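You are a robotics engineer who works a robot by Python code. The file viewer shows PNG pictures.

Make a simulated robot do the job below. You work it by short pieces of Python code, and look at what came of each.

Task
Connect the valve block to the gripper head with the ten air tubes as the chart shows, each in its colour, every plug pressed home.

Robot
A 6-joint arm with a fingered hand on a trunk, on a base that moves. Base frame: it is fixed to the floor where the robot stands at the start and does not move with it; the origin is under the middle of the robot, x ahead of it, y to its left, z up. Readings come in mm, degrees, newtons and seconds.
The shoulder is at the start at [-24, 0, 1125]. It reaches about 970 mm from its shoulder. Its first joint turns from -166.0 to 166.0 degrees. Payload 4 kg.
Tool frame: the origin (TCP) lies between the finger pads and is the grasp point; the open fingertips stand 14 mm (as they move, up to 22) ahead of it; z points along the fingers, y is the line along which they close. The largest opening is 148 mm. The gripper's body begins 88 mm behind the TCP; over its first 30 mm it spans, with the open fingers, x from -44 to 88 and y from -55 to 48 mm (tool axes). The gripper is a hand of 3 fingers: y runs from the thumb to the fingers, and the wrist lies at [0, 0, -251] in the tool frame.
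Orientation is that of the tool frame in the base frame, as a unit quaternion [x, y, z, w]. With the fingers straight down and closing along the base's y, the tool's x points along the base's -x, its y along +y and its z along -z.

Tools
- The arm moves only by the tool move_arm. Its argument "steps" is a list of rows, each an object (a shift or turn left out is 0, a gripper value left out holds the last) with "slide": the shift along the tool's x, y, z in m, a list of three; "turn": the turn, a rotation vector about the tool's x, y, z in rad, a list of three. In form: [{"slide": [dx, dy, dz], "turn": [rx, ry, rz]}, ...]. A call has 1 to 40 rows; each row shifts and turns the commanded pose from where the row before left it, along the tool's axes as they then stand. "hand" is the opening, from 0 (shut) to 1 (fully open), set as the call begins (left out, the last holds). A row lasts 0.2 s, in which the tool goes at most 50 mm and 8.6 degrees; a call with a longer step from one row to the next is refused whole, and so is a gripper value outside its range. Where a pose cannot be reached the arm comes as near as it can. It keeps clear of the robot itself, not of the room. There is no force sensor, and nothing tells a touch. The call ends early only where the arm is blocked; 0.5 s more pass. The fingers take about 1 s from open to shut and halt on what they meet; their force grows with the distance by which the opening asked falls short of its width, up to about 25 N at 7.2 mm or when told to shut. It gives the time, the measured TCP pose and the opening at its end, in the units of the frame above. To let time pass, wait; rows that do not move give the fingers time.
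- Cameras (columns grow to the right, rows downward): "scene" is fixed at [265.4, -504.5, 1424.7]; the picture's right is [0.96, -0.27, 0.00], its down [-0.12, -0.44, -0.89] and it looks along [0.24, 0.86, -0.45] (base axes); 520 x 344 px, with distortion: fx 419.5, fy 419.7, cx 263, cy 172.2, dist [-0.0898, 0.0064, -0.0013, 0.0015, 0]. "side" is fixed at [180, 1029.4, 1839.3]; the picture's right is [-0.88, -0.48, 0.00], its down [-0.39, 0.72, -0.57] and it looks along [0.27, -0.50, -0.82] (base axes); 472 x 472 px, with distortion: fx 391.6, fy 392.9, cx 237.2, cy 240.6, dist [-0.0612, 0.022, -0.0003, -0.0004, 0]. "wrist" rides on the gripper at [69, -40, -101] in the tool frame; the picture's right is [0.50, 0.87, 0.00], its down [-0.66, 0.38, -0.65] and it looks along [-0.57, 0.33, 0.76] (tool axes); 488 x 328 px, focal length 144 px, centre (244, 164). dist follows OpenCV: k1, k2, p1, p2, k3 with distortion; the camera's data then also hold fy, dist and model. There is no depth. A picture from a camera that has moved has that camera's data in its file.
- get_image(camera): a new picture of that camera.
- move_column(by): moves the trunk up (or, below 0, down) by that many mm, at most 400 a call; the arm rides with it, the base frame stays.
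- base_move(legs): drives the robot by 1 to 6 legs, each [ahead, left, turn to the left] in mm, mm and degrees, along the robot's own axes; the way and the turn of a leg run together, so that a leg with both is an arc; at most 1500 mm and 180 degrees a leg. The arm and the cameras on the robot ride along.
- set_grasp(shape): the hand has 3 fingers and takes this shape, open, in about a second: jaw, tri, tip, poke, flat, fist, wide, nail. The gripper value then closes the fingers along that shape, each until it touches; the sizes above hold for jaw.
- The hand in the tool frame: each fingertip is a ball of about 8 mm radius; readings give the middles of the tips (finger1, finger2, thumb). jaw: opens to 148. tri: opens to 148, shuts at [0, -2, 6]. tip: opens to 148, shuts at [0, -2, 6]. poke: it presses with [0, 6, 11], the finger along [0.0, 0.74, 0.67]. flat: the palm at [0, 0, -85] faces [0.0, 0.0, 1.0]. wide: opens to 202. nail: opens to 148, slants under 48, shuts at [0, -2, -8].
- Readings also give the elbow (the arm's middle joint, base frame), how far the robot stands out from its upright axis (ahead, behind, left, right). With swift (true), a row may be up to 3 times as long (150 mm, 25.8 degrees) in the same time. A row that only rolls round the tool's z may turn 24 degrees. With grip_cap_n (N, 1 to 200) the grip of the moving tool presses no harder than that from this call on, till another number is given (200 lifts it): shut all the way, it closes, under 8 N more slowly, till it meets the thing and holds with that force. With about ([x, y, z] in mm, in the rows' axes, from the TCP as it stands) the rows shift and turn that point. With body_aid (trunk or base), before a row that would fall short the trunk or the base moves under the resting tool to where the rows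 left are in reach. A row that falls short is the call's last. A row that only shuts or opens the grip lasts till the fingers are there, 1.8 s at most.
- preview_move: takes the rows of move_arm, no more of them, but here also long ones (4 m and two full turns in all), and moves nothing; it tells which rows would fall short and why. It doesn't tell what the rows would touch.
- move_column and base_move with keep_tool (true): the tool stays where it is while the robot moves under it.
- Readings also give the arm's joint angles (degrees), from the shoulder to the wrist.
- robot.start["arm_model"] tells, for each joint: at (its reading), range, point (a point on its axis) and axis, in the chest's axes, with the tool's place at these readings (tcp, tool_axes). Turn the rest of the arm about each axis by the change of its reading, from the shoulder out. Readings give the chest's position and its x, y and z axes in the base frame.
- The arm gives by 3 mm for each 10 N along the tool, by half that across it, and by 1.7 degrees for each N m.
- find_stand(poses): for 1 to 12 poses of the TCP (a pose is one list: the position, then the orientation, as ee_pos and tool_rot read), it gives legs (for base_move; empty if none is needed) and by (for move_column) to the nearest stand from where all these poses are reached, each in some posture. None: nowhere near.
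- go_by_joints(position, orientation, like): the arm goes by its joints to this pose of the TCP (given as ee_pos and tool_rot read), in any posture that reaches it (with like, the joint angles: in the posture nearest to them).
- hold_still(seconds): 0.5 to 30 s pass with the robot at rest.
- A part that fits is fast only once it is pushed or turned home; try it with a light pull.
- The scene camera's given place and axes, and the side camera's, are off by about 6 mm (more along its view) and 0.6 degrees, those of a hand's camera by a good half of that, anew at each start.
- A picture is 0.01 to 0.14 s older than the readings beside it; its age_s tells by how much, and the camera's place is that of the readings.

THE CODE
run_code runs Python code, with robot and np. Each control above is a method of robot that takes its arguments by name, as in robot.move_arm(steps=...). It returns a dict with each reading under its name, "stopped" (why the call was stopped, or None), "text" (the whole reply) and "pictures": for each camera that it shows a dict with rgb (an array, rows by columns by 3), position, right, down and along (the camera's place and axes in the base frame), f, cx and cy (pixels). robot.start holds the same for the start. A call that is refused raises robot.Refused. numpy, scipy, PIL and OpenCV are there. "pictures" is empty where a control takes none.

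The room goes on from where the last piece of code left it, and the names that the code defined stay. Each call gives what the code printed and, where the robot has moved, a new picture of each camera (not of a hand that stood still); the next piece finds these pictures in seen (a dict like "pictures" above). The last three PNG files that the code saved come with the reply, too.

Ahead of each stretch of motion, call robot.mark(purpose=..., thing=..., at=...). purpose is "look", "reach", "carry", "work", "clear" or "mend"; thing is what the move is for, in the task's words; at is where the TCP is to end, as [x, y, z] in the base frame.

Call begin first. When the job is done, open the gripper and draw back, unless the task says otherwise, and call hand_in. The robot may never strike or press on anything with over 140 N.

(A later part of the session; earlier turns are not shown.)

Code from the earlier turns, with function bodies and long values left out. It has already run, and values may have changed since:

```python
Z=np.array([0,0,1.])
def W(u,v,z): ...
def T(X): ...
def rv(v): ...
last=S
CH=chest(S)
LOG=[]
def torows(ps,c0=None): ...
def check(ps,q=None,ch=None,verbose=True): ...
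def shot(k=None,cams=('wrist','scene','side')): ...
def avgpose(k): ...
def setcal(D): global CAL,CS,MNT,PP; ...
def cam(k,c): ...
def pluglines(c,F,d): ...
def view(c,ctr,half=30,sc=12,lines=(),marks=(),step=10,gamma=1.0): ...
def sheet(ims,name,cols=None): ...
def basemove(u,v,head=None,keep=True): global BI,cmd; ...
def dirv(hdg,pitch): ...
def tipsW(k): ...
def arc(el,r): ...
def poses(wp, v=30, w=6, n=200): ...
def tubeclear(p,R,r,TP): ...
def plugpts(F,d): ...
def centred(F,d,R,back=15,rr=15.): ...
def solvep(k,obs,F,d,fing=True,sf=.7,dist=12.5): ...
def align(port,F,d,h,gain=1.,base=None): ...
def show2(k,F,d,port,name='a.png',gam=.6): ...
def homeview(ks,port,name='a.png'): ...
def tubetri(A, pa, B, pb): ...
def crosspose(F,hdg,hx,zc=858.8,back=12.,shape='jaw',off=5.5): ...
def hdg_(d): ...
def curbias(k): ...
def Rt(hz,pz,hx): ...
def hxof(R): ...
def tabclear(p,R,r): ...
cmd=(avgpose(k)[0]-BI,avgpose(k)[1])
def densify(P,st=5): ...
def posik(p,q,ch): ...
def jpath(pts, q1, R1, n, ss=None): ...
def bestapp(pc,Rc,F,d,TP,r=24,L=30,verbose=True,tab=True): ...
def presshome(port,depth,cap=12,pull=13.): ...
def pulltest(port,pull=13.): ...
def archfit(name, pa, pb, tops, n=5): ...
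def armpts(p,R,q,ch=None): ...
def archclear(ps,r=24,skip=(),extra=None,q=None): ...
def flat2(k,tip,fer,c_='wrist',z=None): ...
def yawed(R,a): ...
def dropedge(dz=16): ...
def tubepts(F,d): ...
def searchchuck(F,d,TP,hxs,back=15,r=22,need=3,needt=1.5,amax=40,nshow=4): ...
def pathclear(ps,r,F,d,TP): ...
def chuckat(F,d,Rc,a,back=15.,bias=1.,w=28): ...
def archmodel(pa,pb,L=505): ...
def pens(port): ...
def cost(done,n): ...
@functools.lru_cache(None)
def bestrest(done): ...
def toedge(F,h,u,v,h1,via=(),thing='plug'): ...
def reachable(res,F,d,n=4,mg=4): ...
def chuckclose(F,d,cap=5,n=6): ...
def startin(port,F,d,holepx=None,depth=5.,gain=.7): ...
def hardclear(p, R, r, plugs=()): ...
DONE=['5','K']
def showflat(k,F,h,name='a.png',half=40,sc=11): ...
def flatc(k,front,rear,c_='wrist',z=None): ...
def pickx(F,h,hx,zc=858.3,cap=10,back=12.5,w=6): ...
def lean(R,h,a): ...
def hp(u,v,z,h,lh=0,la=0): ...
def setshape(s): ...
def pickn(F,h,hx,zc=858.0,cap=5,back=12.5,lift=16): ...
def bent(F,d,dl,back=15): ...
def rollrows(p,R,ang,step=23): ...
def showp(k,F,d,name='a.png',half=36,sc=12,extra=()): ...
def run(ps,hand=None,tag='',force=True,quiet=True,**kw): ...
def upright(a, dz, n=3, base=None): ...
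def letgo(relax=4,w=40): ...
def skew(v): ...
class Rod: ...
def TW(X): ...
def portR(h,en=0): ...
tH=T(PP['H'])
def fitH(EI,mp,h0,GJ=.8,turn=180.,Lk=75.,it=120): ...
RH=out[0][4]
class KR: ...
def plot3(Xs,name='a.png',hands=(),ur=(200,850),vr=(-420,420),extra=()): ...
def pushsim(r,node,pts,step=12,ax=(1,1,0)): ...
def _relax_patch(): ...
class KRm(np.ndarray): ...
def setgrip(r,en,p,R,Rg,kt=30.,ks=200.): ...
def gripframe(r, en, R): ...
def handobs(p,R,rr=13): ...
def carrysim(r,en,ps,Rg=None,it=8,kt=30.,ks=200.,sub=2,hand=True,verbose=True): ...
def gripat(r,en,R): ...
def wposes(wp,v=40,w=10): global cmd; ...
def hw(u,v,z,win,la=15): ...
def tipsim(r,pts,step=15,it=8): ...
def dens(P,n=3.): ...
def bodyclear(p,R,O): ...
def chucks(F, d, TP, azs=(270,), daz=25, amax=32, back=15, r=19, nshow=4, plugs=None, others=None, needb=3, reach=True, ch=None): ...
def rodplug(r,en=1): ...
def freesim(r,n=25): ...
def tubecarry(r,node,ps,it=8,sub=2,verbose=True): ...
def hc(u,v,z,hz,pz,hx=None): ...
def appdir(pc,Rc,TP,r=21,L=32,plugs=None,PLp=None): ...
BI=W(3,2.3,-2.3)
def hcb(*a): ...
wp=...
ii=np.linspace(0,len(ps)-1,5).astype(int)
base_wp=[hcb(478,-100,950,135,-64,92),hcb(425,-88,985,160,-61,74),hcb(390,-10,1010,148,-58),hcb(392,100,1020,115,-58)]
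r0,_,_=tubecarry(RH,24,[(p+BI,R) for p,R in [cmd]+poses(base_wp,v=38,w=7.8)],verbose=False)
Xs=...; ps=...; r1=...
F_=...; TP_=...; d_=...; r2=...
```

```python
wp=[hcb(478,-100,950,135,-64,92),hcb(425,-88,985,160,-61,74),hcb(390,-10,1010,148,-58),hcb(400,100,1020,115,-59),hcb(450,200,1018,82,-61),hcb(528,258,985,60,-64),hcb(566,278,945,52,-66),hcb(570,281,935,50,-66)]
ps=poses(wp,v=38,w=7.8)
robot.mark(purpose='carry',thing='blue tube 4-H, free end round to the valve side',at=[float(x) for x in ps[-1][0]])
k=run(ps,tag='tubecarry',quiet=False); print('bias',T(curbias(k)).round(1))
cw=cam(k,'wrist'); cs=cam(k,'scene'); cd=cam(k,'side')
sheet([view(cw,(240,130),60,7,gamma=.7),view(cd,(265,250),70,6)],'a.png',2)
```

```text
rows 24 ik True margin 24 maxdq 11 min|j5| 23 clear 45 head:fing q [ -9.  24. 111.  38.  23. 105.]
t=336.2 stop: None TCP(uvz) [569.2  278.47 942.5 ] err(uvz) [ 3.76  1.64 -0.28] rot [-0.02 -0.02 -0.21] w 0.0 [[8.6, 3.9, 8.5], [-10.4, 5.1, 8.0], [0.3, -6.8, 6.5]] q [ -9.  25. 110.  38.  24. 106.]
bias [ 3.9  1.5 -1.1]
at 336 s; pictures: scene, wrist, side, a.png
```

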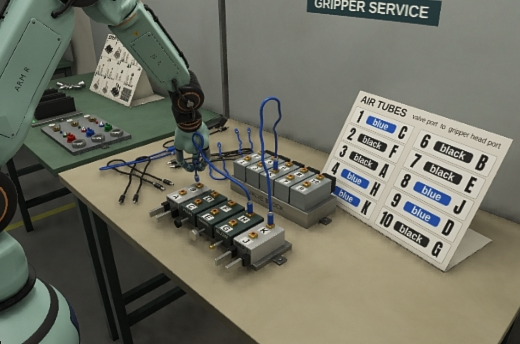

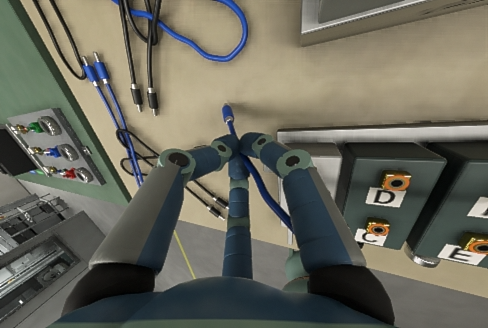

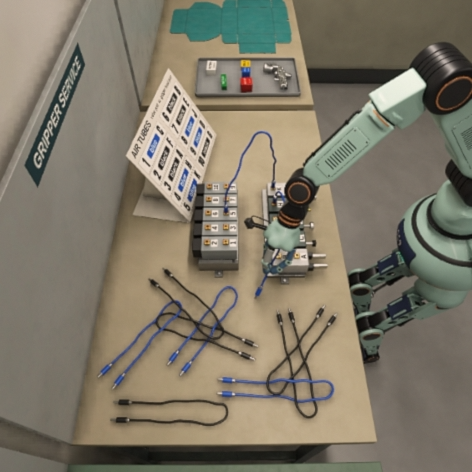

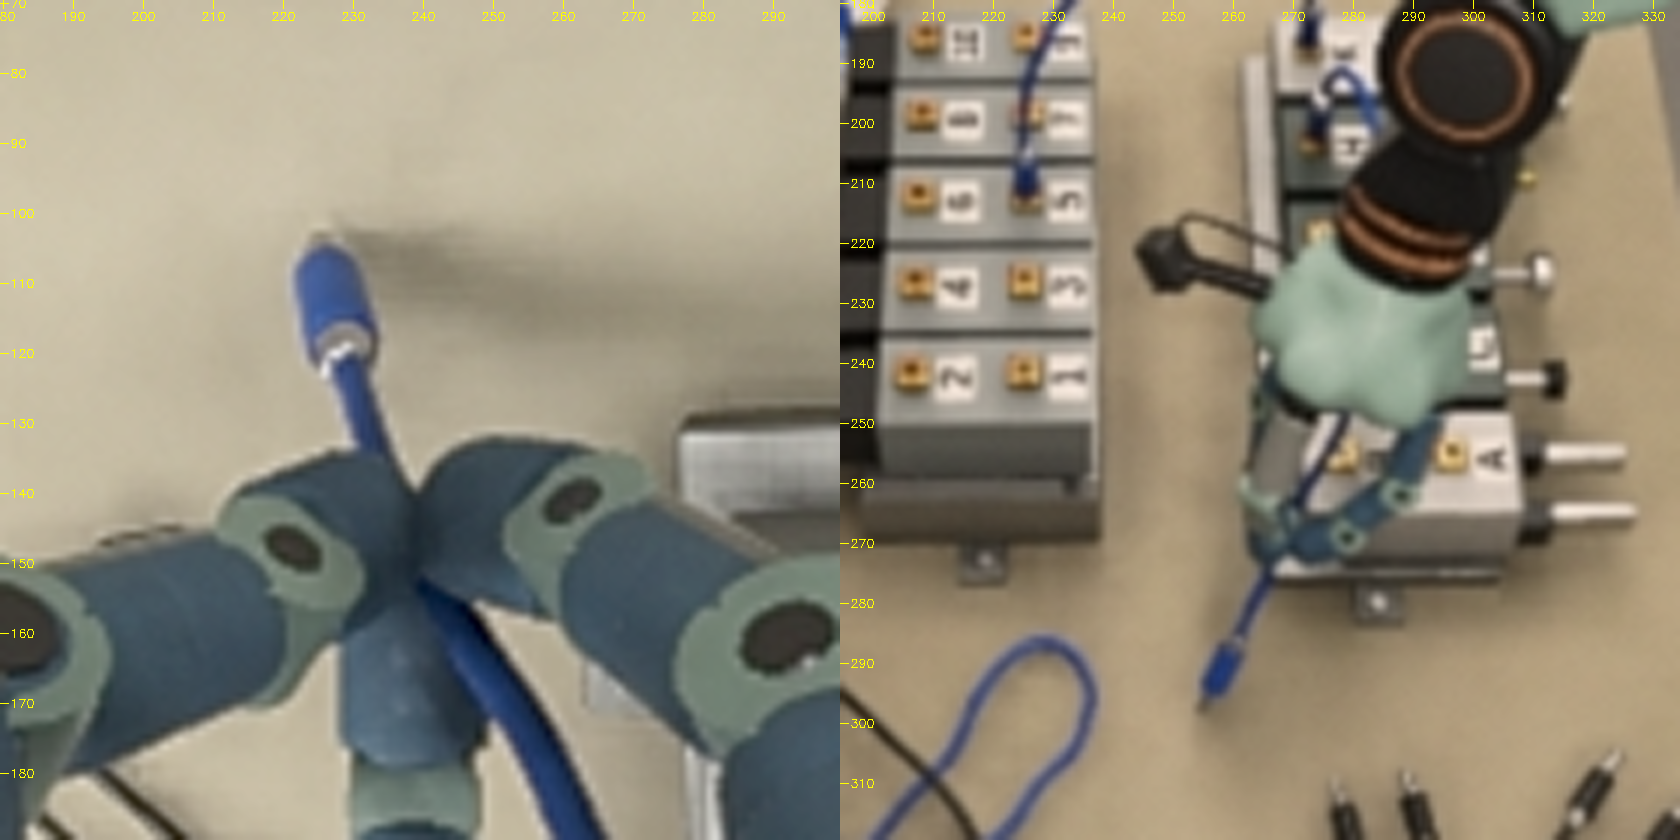

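```python
k0=k
robot.mark(purpose='carry',thing='blue tube 4-H, base closer for port 4',at=[float(x) for x in cmd[0]])
k=basemove(158,270,29.2,True); shot()
print(T(cmd[0]),T(curbias(k)))
cw=cam(k,'wrist'); cd=cam(k,'side')
sheet([view(cw,(232,120),24,17,gamma=.7,step=5),view(cd,(262,285),24,17,step=5)],'a.png',2)
```

```text
t=340.5 stop: None TCP(uvz) [569.25 280.62 940.3 ] err(uvz) [ 3.82  3.79 -2.48] rot [-0.03 -0.04 -0.1 ] w 0.0 [[8.6, 3.9, 8.5], [-10.4, 5.1, 8.0], [0.3, -6.8, 6.5]] q [ 11.  15. 129.  56.  27.  69.]
base [155.01 269.06] 29.6 [487.0, 278.0, 363.0, 260.0] [-44.6, 287.6, 1129.4]
[565.43 276.83 942.78] [ 4.1   3.69 -1.57]
at 340 s; pictures: scene, wrist, side, a.png
```

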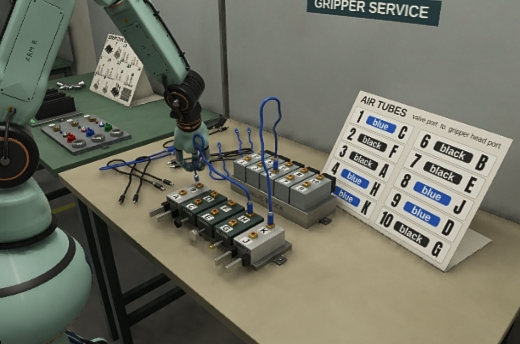

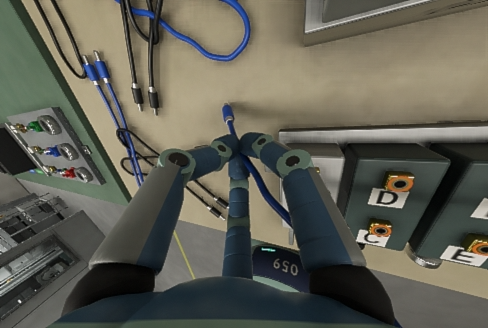

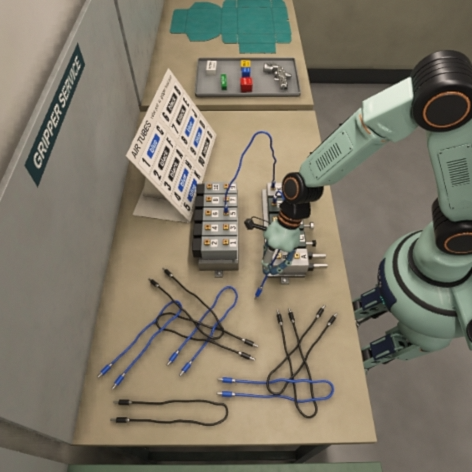

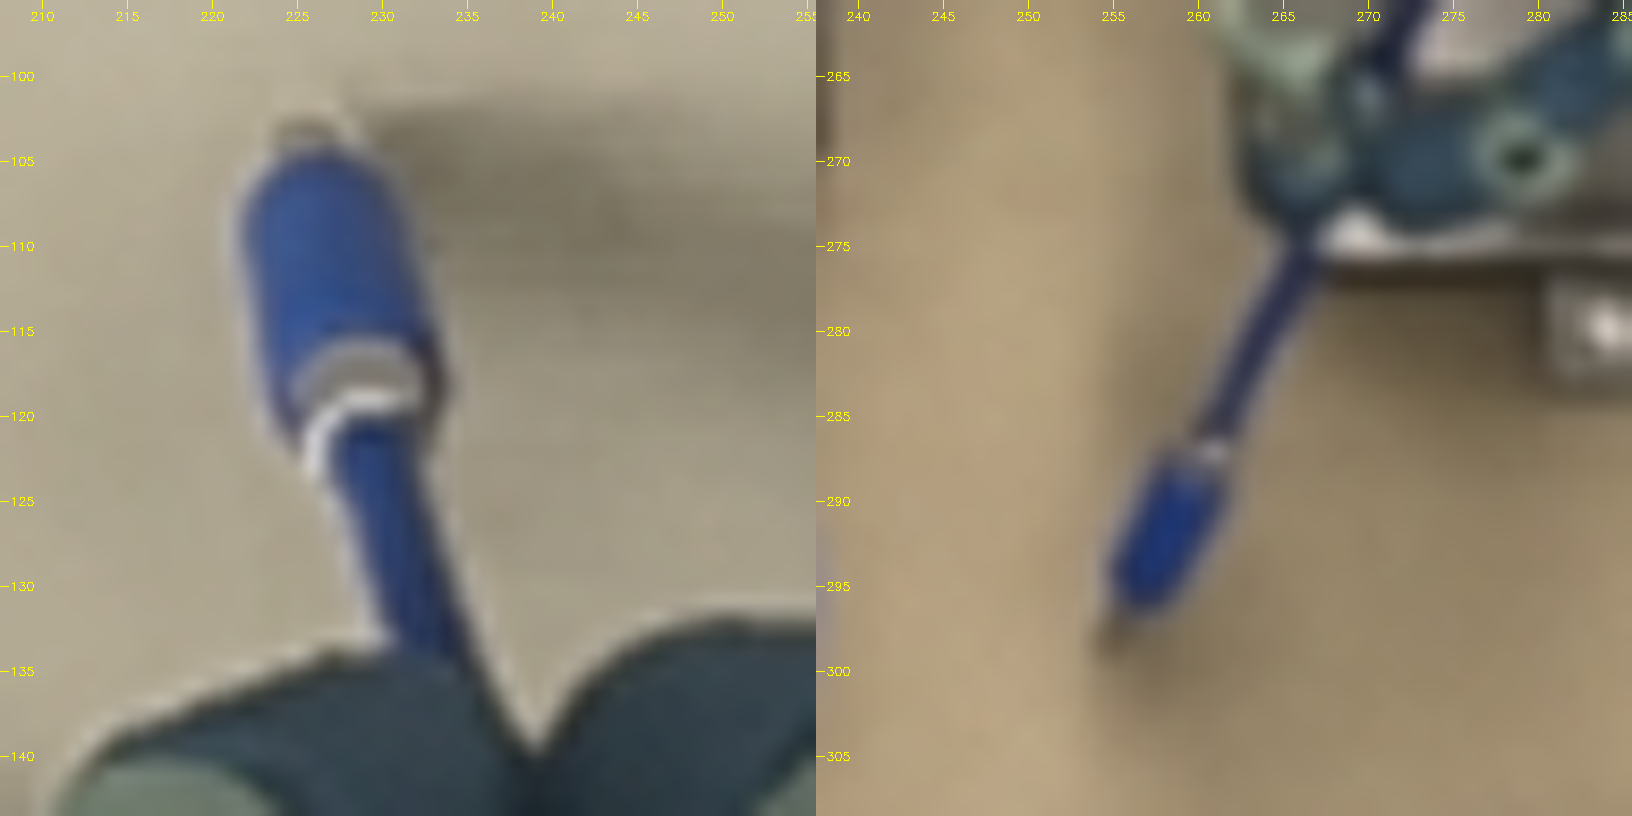

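```python
F,d=solvep(k,[('wrist','tip',(225.6,104.3)),('wrist','front',(226.3,108.8)),('wrist','rear',(228.5,118.5)),('wrist','end',(229.3,122)),('side','tip',(254.6,298.5)),('side','front',(256.3,295)),('side','rear',(259.6,288.7)),('side','fer',(260.5,287.2))],W(600,320,865),dirv(50,-58),fing=False)
print('F',T(F).round(1),'tip',T(F+14*d).round(1),hdg_(d),np.degrees(np.arcsin(d[2])))
G=tipsW(k).mean(0); e=F-31.3*d; print('grip',T(G).round(1),'to ferrule',np.linalg.norm(e-G).round(1),hdg_(e-G),np.degrees(np.arcsin((e-G)[2]/np.linalg.norm(e-G))))
R=cmd[1]; print('obl',np.degrees(np.arccos(d@R[:,2])),hardclear(F-15*d-6*R[:,2],R,18,DONE))
```

```text
res [-0.1 -0.2  0.5  0.5  0.   0.4 -0.3 -0.3 -0.7  0.9 -0.1  0.1  0.3 -1.  -0.5  0. ]
F [601.5 324.6 867.1] tip [606.8 330.9 855.7] 49.79643819407752 -54.07792393048065
grip [570.7 282.7 933.9] to ferrule 53.4 55.89861990963598 -50.92855735211876
obl 11.922493764340237 16.7545023076666
at 340 s; pictures: none, as the robot has not moved
```

```python
BI=curbias(k); p,R=cmd
tgt=F-d*37-6*R[:,2]-BI+W(0,0,-1)
robot.mark(purpose='reach',thing='free plug of blue tube 4-H',at=[float(x) for x in tgt+d*22])
k=run([(p-Z*1,R),(p-Z*1.5,R)]+[(p+(tgt-p)*t,R) for t in (.15,.35,.55,.75,.9,1)],hand=9.5/148,tag='slide')
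cw=cam(k,'wrist'); cd=cam(k,'side')
sheet([view(cw,(238,145),30,14,pluglines(cw,F,d),gamma=.7,step=5),view(cd,(262,285),24,17,pluglines(cd,F,d),step=5)],'a.png',2)
```

```text
t=342.9 stop: None TCP(uvz) [585.2  306.99 900.8 ] err(uvz) [ 3.41  4.49 -2.29] rot [-0.03 -0.04 -0.1 ] w 10.3 [[11.0, 6.2, 5.6], [-10.2, 6.9, 6.2], [0.5, -13.4, 5.9]] q [  7.  22. 127.  66.  23.  62.]
at 343 s; pictures: scene, wrist, side, a.png
```

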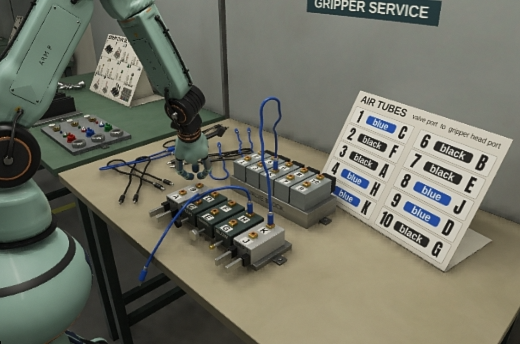

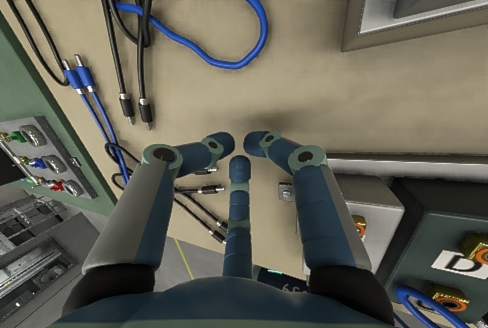

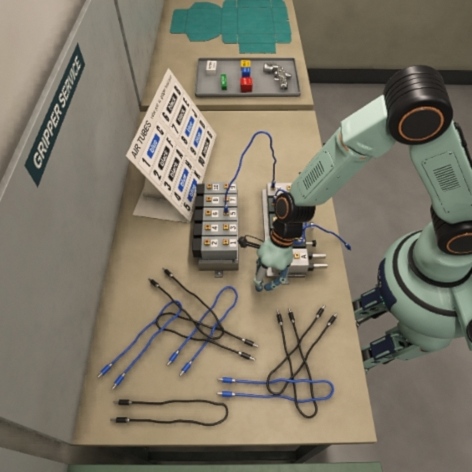

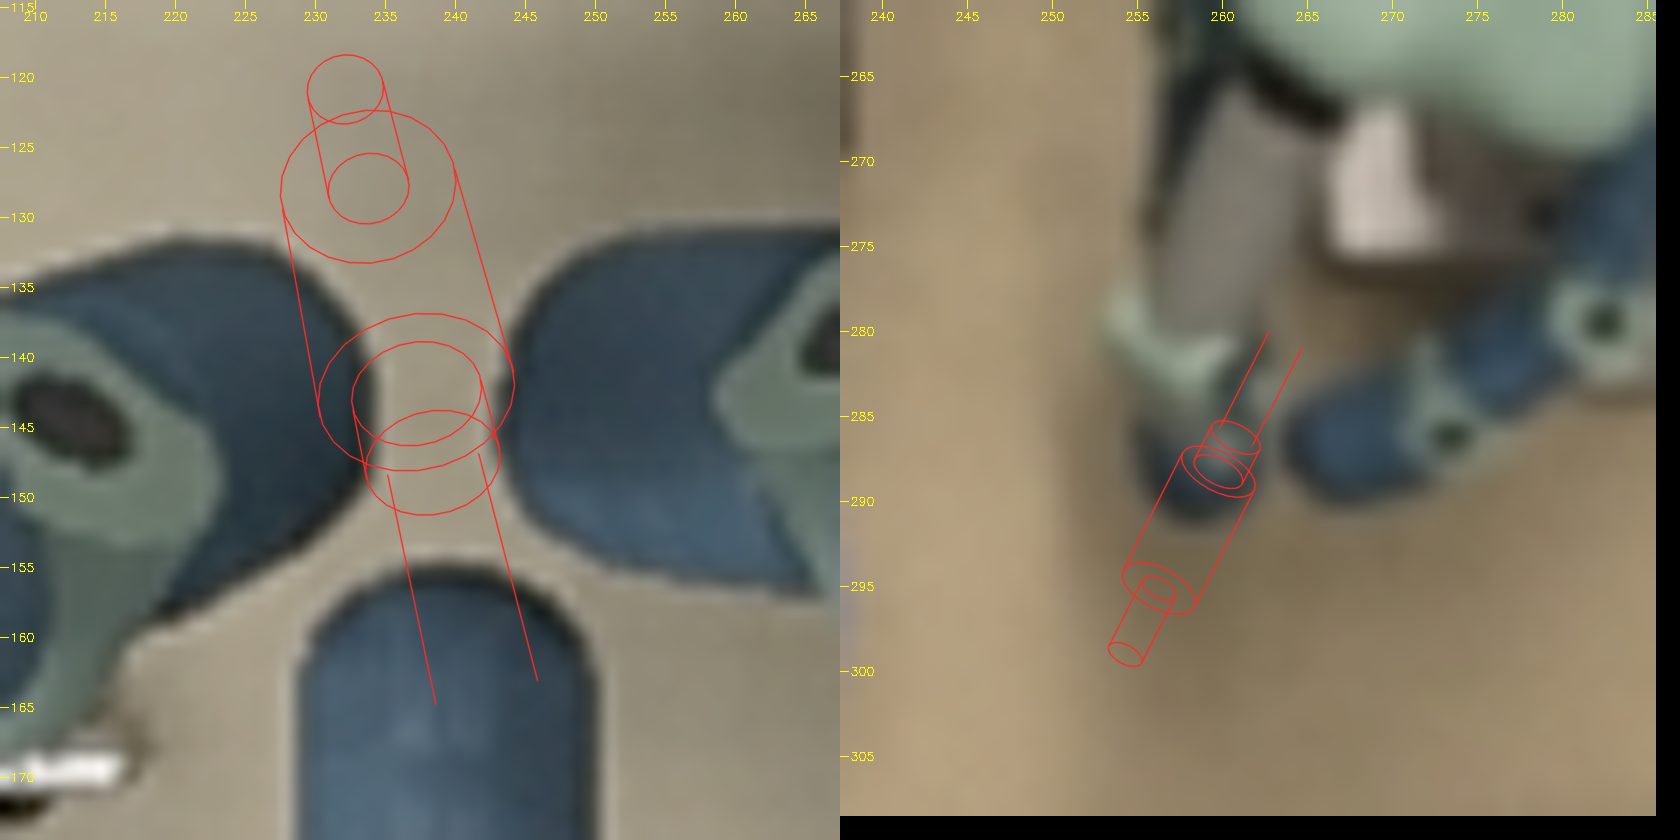

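```python
cs=cam(k,'scene')
sheet([view(cs,(195,230),70,6,gamma=.8),view(cd,(315,230),52,8,gamma=.8)],'a.png',2)
sheet([view(cs,(146,270),20,20,gamma=.7,step=5),view(cd,(345,243),16,25,gamma=.8,step=5)],'b.png',2)
```

```text
at 343 s; pictures: a.png, b.png
```

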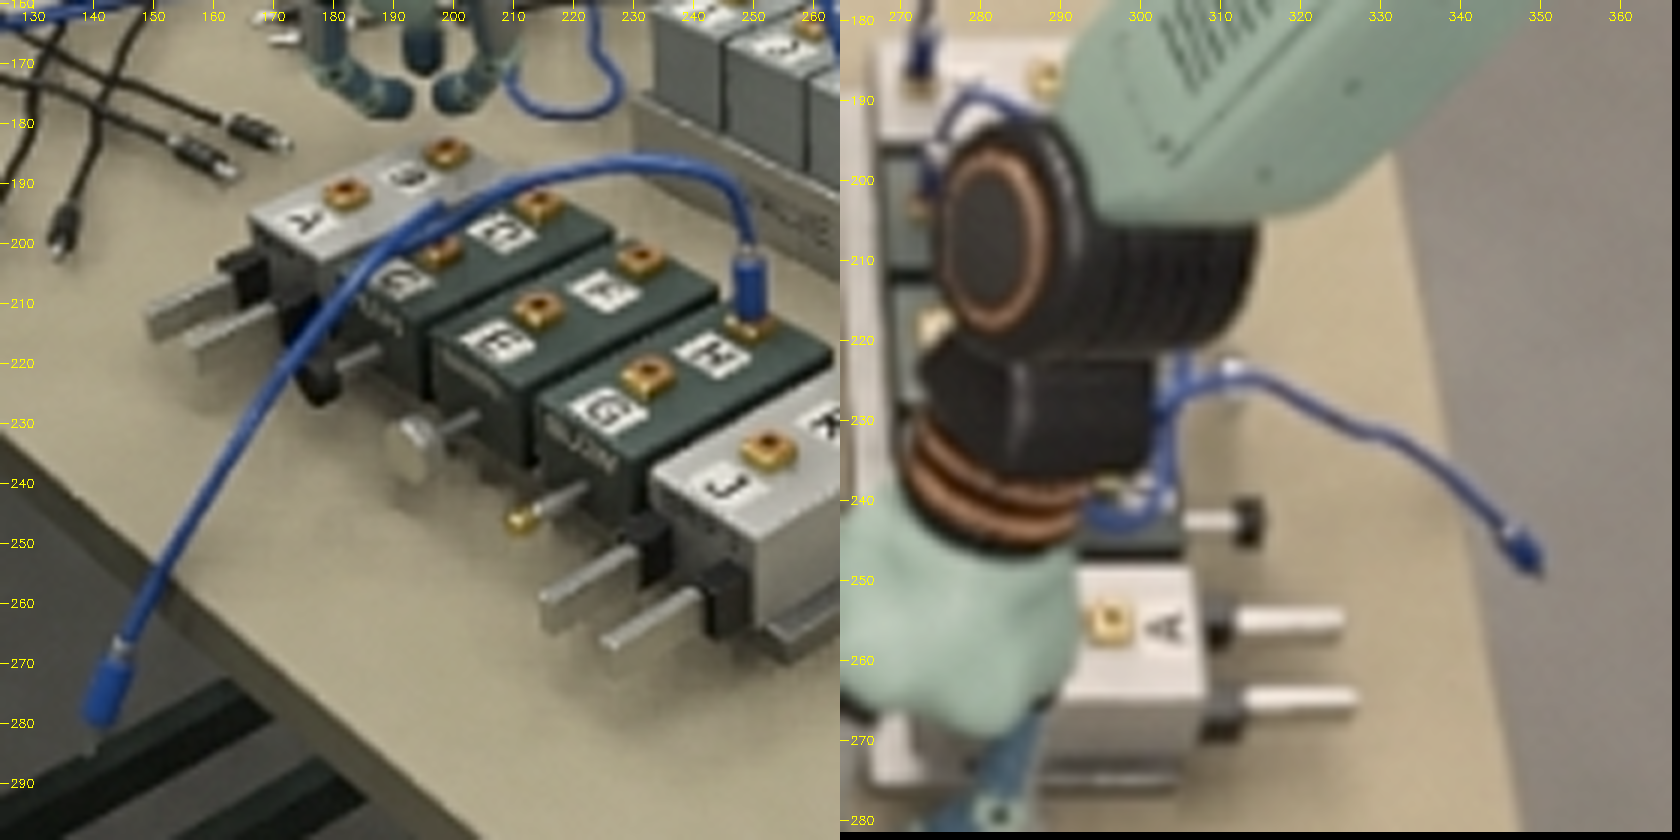

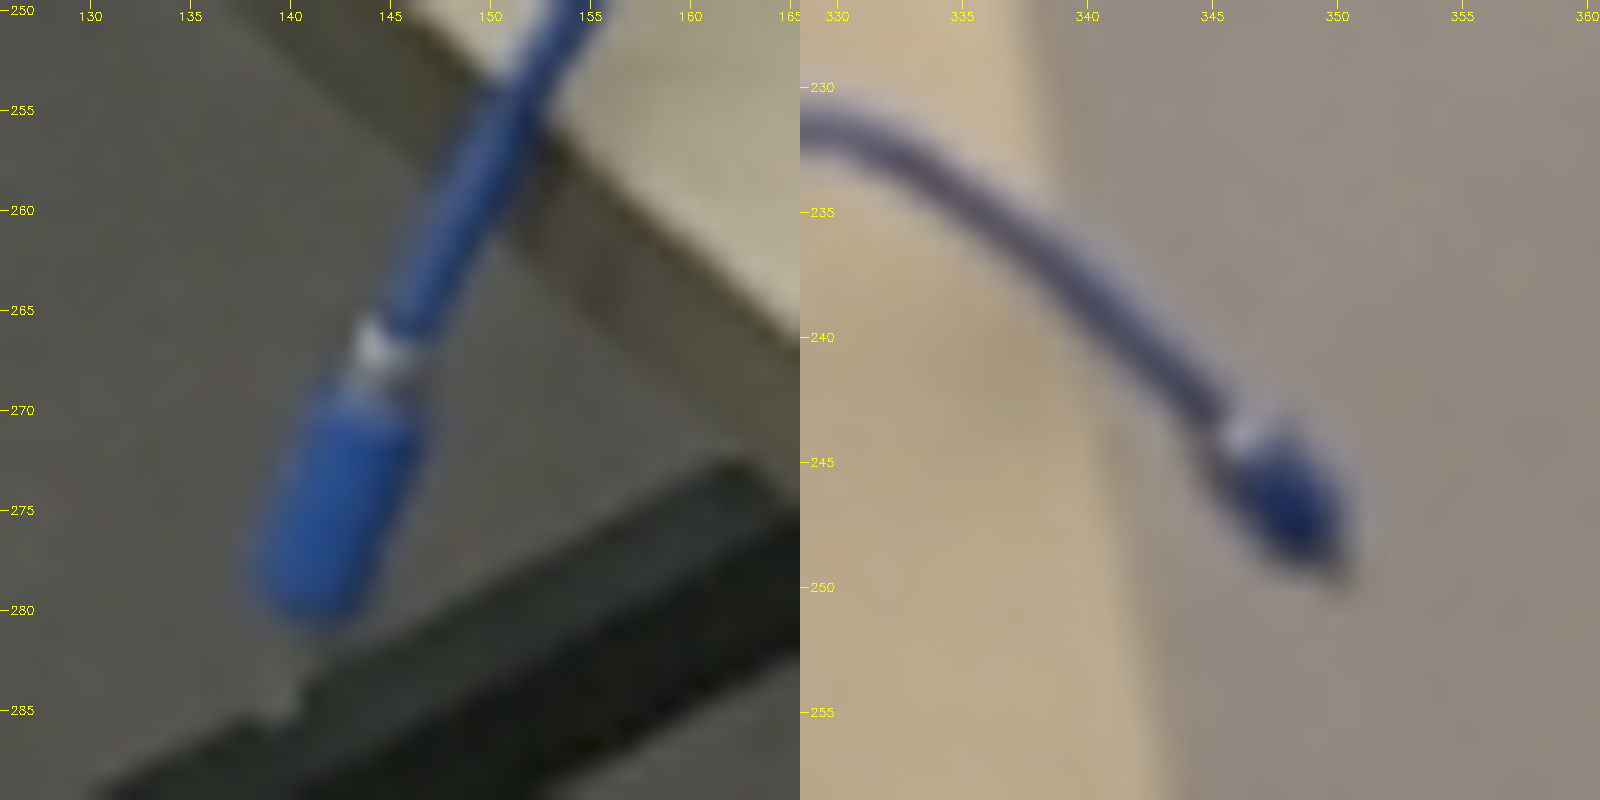

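```python
F,d=solvep(k,[('scene','tip',(138.7,284.8),.5),('scene','front',(140.9,279)),('scene','rear',(143.8,270.2)),('scene','end',(145,266.8)),('side','tip',(350,249.4)),('side','front',(348.8,247.7),.6),('side','fer',(346,244.3))],W(300,120,830),dirv(170,-55),fing=False)
print('F',T(F).round(1),hdg_(d),np.degrees(np.arcsin(d[2])))
leg=tubetri(cs,[(151,255),(158,244),(165,232),(172,221),(179,211),(186,202),(192,197),(198,193.5)],cd,[(345,243),(340,238.5),(335,234.5),(330,231.8),(326,231),(320,227.5),(314,224.5),(309,224.5),(305,227),(302,232),(297,240)])
leg2=tubetri(cs,[(200,196),(210,191),(220,187.5),(232,186.5),(242,188.5),(248,194)],cd,[(297,243),(302,241),(304,232),(305,222),(298,205),(287,192),(280,189),(276,191),(274,196)])
a=robot.get_image(camera='scene')['pictures']['scene']['rgb'].astype(int); print('change',np.abs(a-cs.rgb)[255:290,130:160].max())
TP=TW(dens(T(np.vstack([F-31.3*d,leg,leg2,PP['H']+Z*31]))))
_=chucks(F,d,TP,azs=(270,),nshow=4); _=chucks(F,d,TP,azs=(30,),nshow=2); _=chucks(F,d,TP,azs=(150,),nshow=2)
```

```text
res [ 0.1  0.6 -0.8  1.6  0.7 -1.9 -0.1 -0.1 -0.3  1.2 -0.3  0.3  0.3 -1.4]
F [294.8 129.2 802.3] 178.81567536435873 -60.86145990178927
(151, 255) [330. 130. 851.] 0.1
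(158, 244) [350. 129. 871.] 0.1
(165, 232) [372. 130. 892.] 0.1
(172, 221) [395. 134. 908.] 0.1
(179, 211) [416. 134. 926.] 0.1
(186, 202) [438. 137. 938.] 0.2
(192, 197) [481. 176. 918.] 0.4
(198, 193.5) [496. 170. 924.] 6.0
(200, 196) [463. 115. 953.] 0.1
(210, 191) [475.  92. 970.] 0.1
(220, 187.5) [490.  75. 980.] 0.2
(232, 186.5) [505.  52. 985.] 0.2
(242, 188.5) [521.  38. 979.] 0.0
(248, 194) [539.  38. 958.] 0.0
change 4
obl hz pz hx | hard tube body arch | az  q
obl hz pz hx | hard tube body arch | az  q
obl hz pz hx | hard tube body arch | az  q
at 343 s; pictures: none, as the robot has not moved
```

```python
def chat(u,v):
    x,y,h=last['robot x, y, heading']; dlt=W(u,v,0)-np.array([x,y,0]); return (CH[0]+dlt,CH[1])
TP=TW(dens(T(np.vstack([F-31.3*d,leg[:-2],W(470,165,925),W(490,165,925),W(470,140,935),leg2,PP['H']+Z*31]))))
ch2=chat(160,365)
for az in (270,30,150):
    print(az); _=chucks(F,d,TP,azs=(az,),nshow=3,ch=ch2)
print('no reach test'); _=chucks(F,d,TP,azs=(270,),nshow=3,reach=False)
```

```text
270
obl hz pz hx | hard tube body arch | az  q
30
obl hz pz hx | hard tube body arch | az  q
150
obl hz pz hx | hard tube body arch | az  q
no reach test
obl hz pz hx | hard tube body arch | az  q
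at 343 s; pictures: none, as the robot has not moved
```

```python
for az in (270,30,150):
    print(az); o=chucks(F,d,TP,azs=(az,),nshow=3,ch=ch2,amax=44,r=18)
    if az==270: o270=o
rN=Rod(mp=.08); rN.setcurve(np.vstack([tH-[0,0,14],T(TP[::-1])[::3],T(F+14*d)]),np.array([-1.,0,0])); rN.ends[0]=(tH+[0,0,14],portR(180),5000.); rN.obs=RH.obs
rN.relax(120); print(rN.X()[-1].round(),rN.X()[14].round(),T(F+14*d).round())
sheet([view(cs,(195,230),70,6,[cs.proj(TW(rN.X()))],gamma=.8),view(cd,(315,230),52,8,[cd.proj(TW(rN.X()))],gamma=.8)],'a.png',2)
```

```text
270
obl hz pz hx | hard tube body arch | az  q
[ 36  55 -79  89   4   7  38 228 257] [  63.   32.  140.   61.   19. -121.]
[ 40  43 -76  88   7   6  43 239 257] [  66.   33.  141.   69.   21. -133.]
[ 40  69 -70  89   3   4  42 220 245] [  66.   36.  133.   44.   30. -108.]
30
obl hz pz hx | hard tube body arch | az  q
[ 36  55 -79 209   4   7  38 228  17] [ 63.  32. 140.  61.  19. 119.]
[ 40  43 -76 208   7   6  43 239  17] [ 66.  33. 141.  69.  21. 107.]
[ 40  69 -70 209   3   4  42 220   5] [ 66.  36. 133.  44.  30. 132.]
150
obl hz pz hx | hard tube body arch | az  q
[ 36  55 -79 329   4   7  17 189 137] [ 63.  32. 140.  61.  19.  -1.]
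[ 40  43 -76 328   7   6  26 194 137] [ 66.  33. 141.  69.  21. -13.]
[ 40  69 -70 329   3   4  31 178 125] [ 66.  36. 133.  44.  30.  12.]
[327. 148. 673.] [349. 152. 967.] [288. 129. 790.]
at 343 s; pictures: a.png
```

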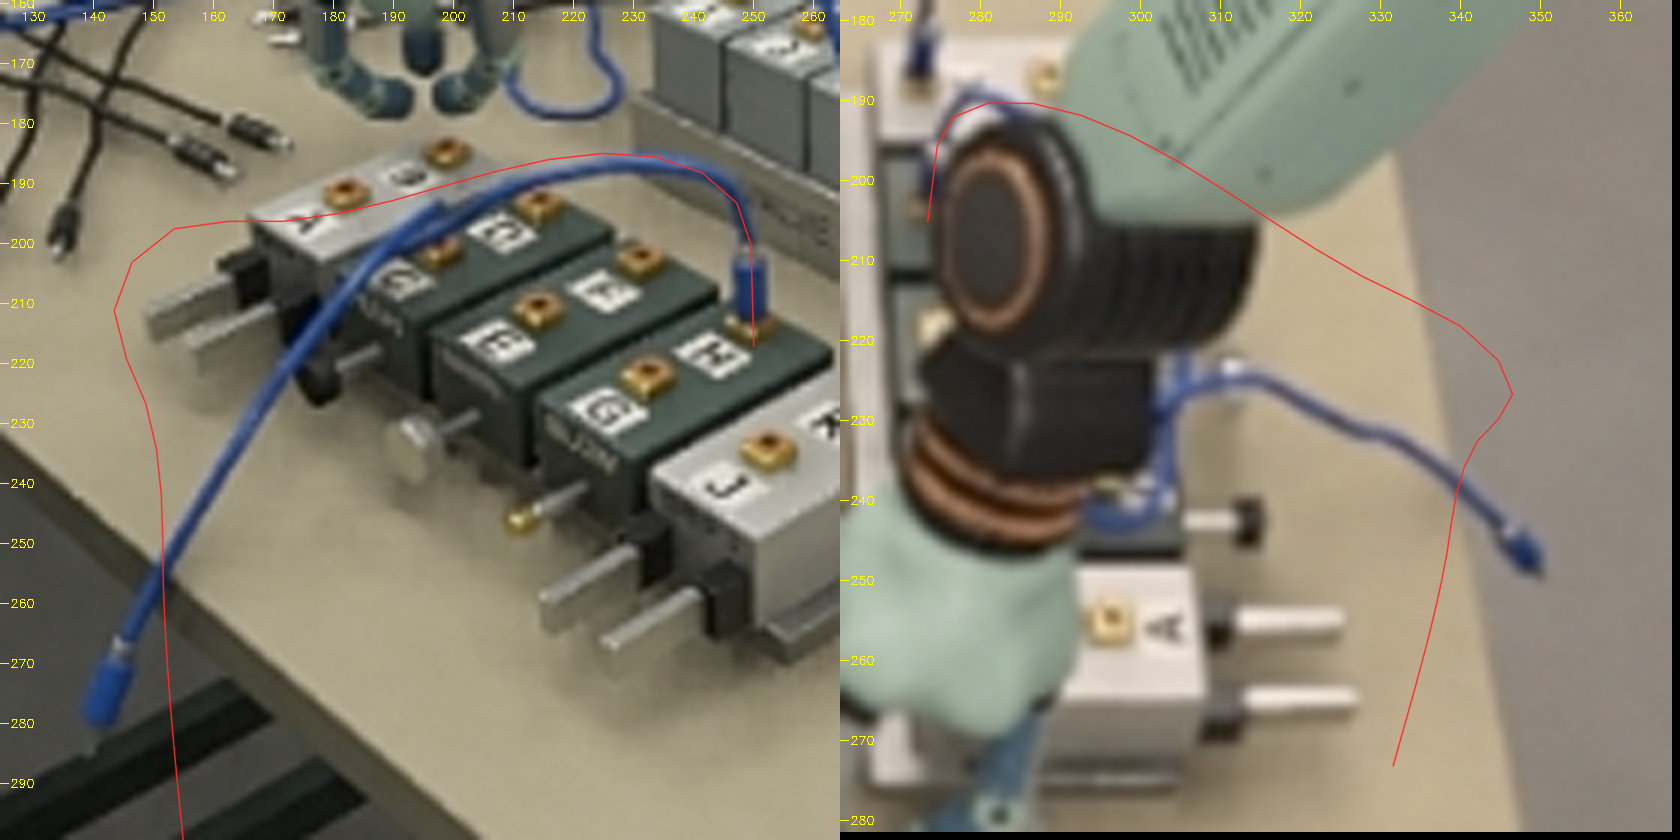

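```python
def basego(u,v):
    global cmd
    b0=np.array(last['robot x, y, heading']); k=basemove(u,v,29.2,False); b1=np.array(last['robot x, y, heading']); Q=rv(Z*np.radians(b1[2]-b0[2]))
    cmd=(np.r_[b1[:2],0]+Q@(cmd[0]-np.r_[b0[:2],0]),Q@cmd[1]); LOG[k]['cmd']=(cmd[0].copy(),cmd[1].copy()); shot(k); print('bias',T(curbias(k)).round(1)); return k
Rc=o270[0][-1]; pc=centred(F,d,Rc,15)
a=appdir(pc,Rc,TP,r=21,PLp=plugpts(F,d))
robot.mark(purpose='mend',thing='free plug of blue tube 4-H',at=[float(x) for x in pc])
k=basego(160,365)
BI=W(3,2.5,-2.3); pre=pc+a*26-BI
ps=poses([(W(555,375,945),Rt(50,-74,-22)),(W(440,250,985),Rt(55,-82,25)),(W(325,125,945),Rt(55,-80,78)),(pre+Z*35+a*8,Rc),(pre,Rc)],v=42,w=8.2)
print([int(min(tubeclear(p+BI,R,21,TP),bodyclear(p+BI,R,TP))) for p,R in ps],[int(hardclear(p+BI,R,21,DONE)) for p,R in ps]); check(ps)
```

```text
[[  3.9 180.  -10.    8.7   9.2  44.1   2.9 241.2]
 [  3.9 180.    0.    8.9   9.   44.7   2.9 241.3]]
t=344.7 stop: None TCP(uvz) [590.22 398.08 901.3 ] err(uvz) [ 8.43 95.59 -1.79] rot [-0.    0.   -0.33] w 10.3 [[11.0, 6.2, 5.6], [-10.2, 6.9, 6.2], [0.5, -13.4, 5.9]] q [  7.  22. 127.  66.  23.  62.]
base [165.2  369.99] 29.2 [503.0, 278.0, 364.0, 260.0] [-87.1, 373.1, 1128.9]
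bias [-1.8 -2.5 -1.8]
[182, 184, 181, 169, 149, 129, 109, 92, 79, 68, 53, 43, 39, 42, 44, 48, 42, 28, 21, 19] [41, 60, 74, 84, 80, 67, 58, 58, 60, 62, 62, 65, 70, 79, 80, 60, 46, 43, 34, 29]
rows 20 ik True margin 3 maxdq 17 min|j5| 18 clear 31 table:fing q [  67.   32.  142.   63.   18. -129.]
at 345 s; pictures: scene, wrist, side
```

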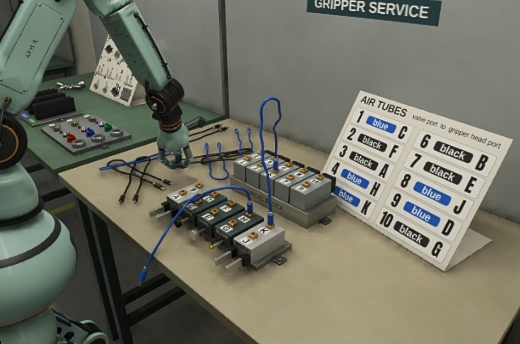

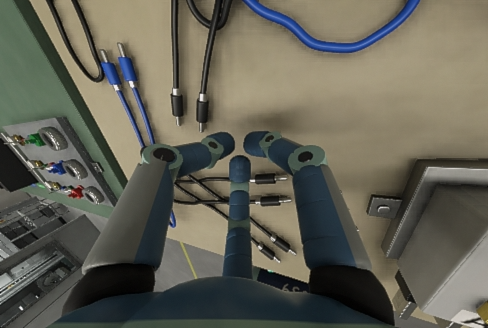

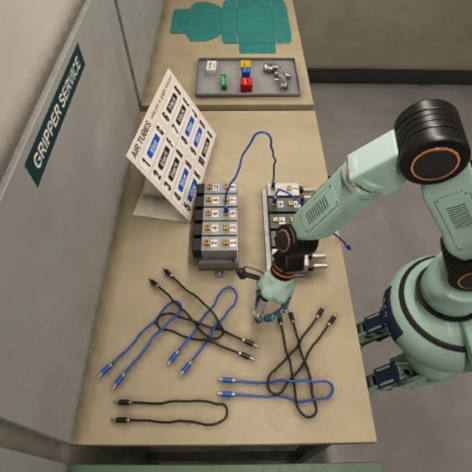

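```python
cmd=(avgpose(k)[0]-W(3.4,3.3,-2.),avgpose(k)[1]); LOG[k]['cmd']=cmd
def basego(u,v):
    global cmd
    b=curbias(len(LOG)-1); k=basemove(u,v,29.2,False); shot(k); p,R=avgpose(k); cmd=(p-b,R); LOG[k]['cmd']=(cmd[0].copy(),cmd[1].copy()); return k
pre=pc+dirv(195,10)*22-BI
ps=poses([(W(560,370,945),Rt(50,-76,-22)),(W(455,235,985),Rt(55,-84,25)),(W(335,118,945),Rt(55,-80,78)),(pre+Z*35+W(4,-3,0),Rc),(pre,Rc)],v=42,w=8.2)
print([int(min(tubeclear(p+BI,R,21,TP),bodyclear(p+BI,R,TP))) for p,R in ps]); check(ps)
r=robot.preview_move(steps=torows(ps)); print(r['text'][:600])
```

```text
[177, 182, 182, 168, 147, 125, 102, 82, 66, 54, 41, 32, 31, 32, 36, 39, 34, 20, 11, 11]
rows 20 ik True margin 6 maxdq 17 min|j5| 19 clear 28 table:fing q [  67.   31.  141.   57.   19. -122.]
every row is in reach
fingertips at the last pose, as now bent (base frame): [[184.0, 259.0, 823.0], [195.0, 240.0, 820.0], [173.0, 240.0, 819.0]]
at 345 s; pictures: scene, wrist, side
```

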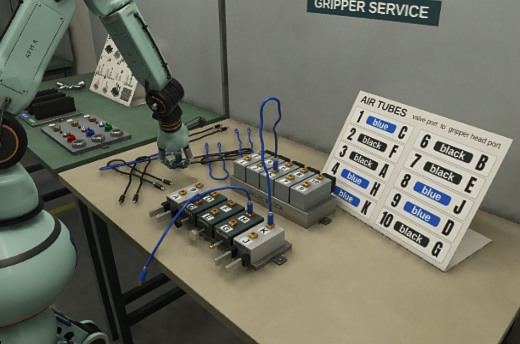

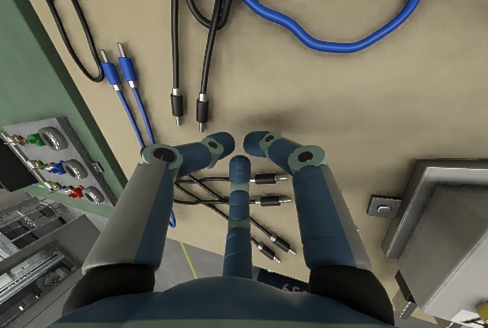

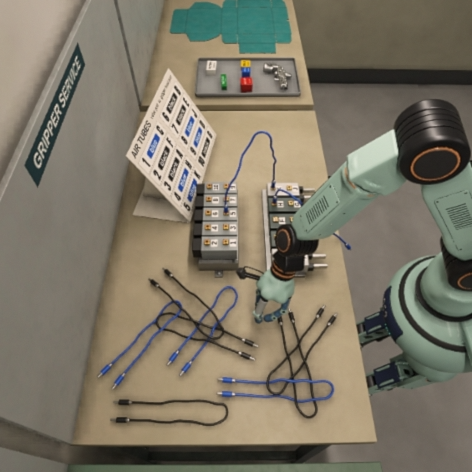

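```python
kS=k
k=run(ps,hand=28/148,tag='preC'); print('bias',T(curbias(k)).round(1))
showp(k,F,d,extra=('scene',))
```

```text
t=349.1 stop: None TCP(uvz) [279.67 125.03 825.8 ] err(uvz) [ 3.37  4.54 -2.29] rot [-0.15 -0.07  0.04] w 27.8 [[19.4, 10.6, 5.8], [-18.9, 11.6, 5.4], [0.3, -21.6, 5.7]] q [  66.   31.  142.   60.   18. -124.]
bias [ 3.4  4.2 -2.4]
wrist {'tip': (np.float64(243.8), np.float64(136.7)), 'front': (np.float64(251.6), np.float64(144.7)), 'rear': (np.float64(267.3), np.float64(160.7)), 'end': (np.float64(272.3), np.float64(165.9))}
scene {'tip': (np.float64(138.8), np.float64(285.1)), 'front': (np.float64(140.7), np.float64(279.5)), 'rear': (np.float64(144.0), np.float64(269.6)), 'end': (np.float64(145.0), np.float64(266.8))}
at 349 s; pictures: scene, wrist, side, a.png
```

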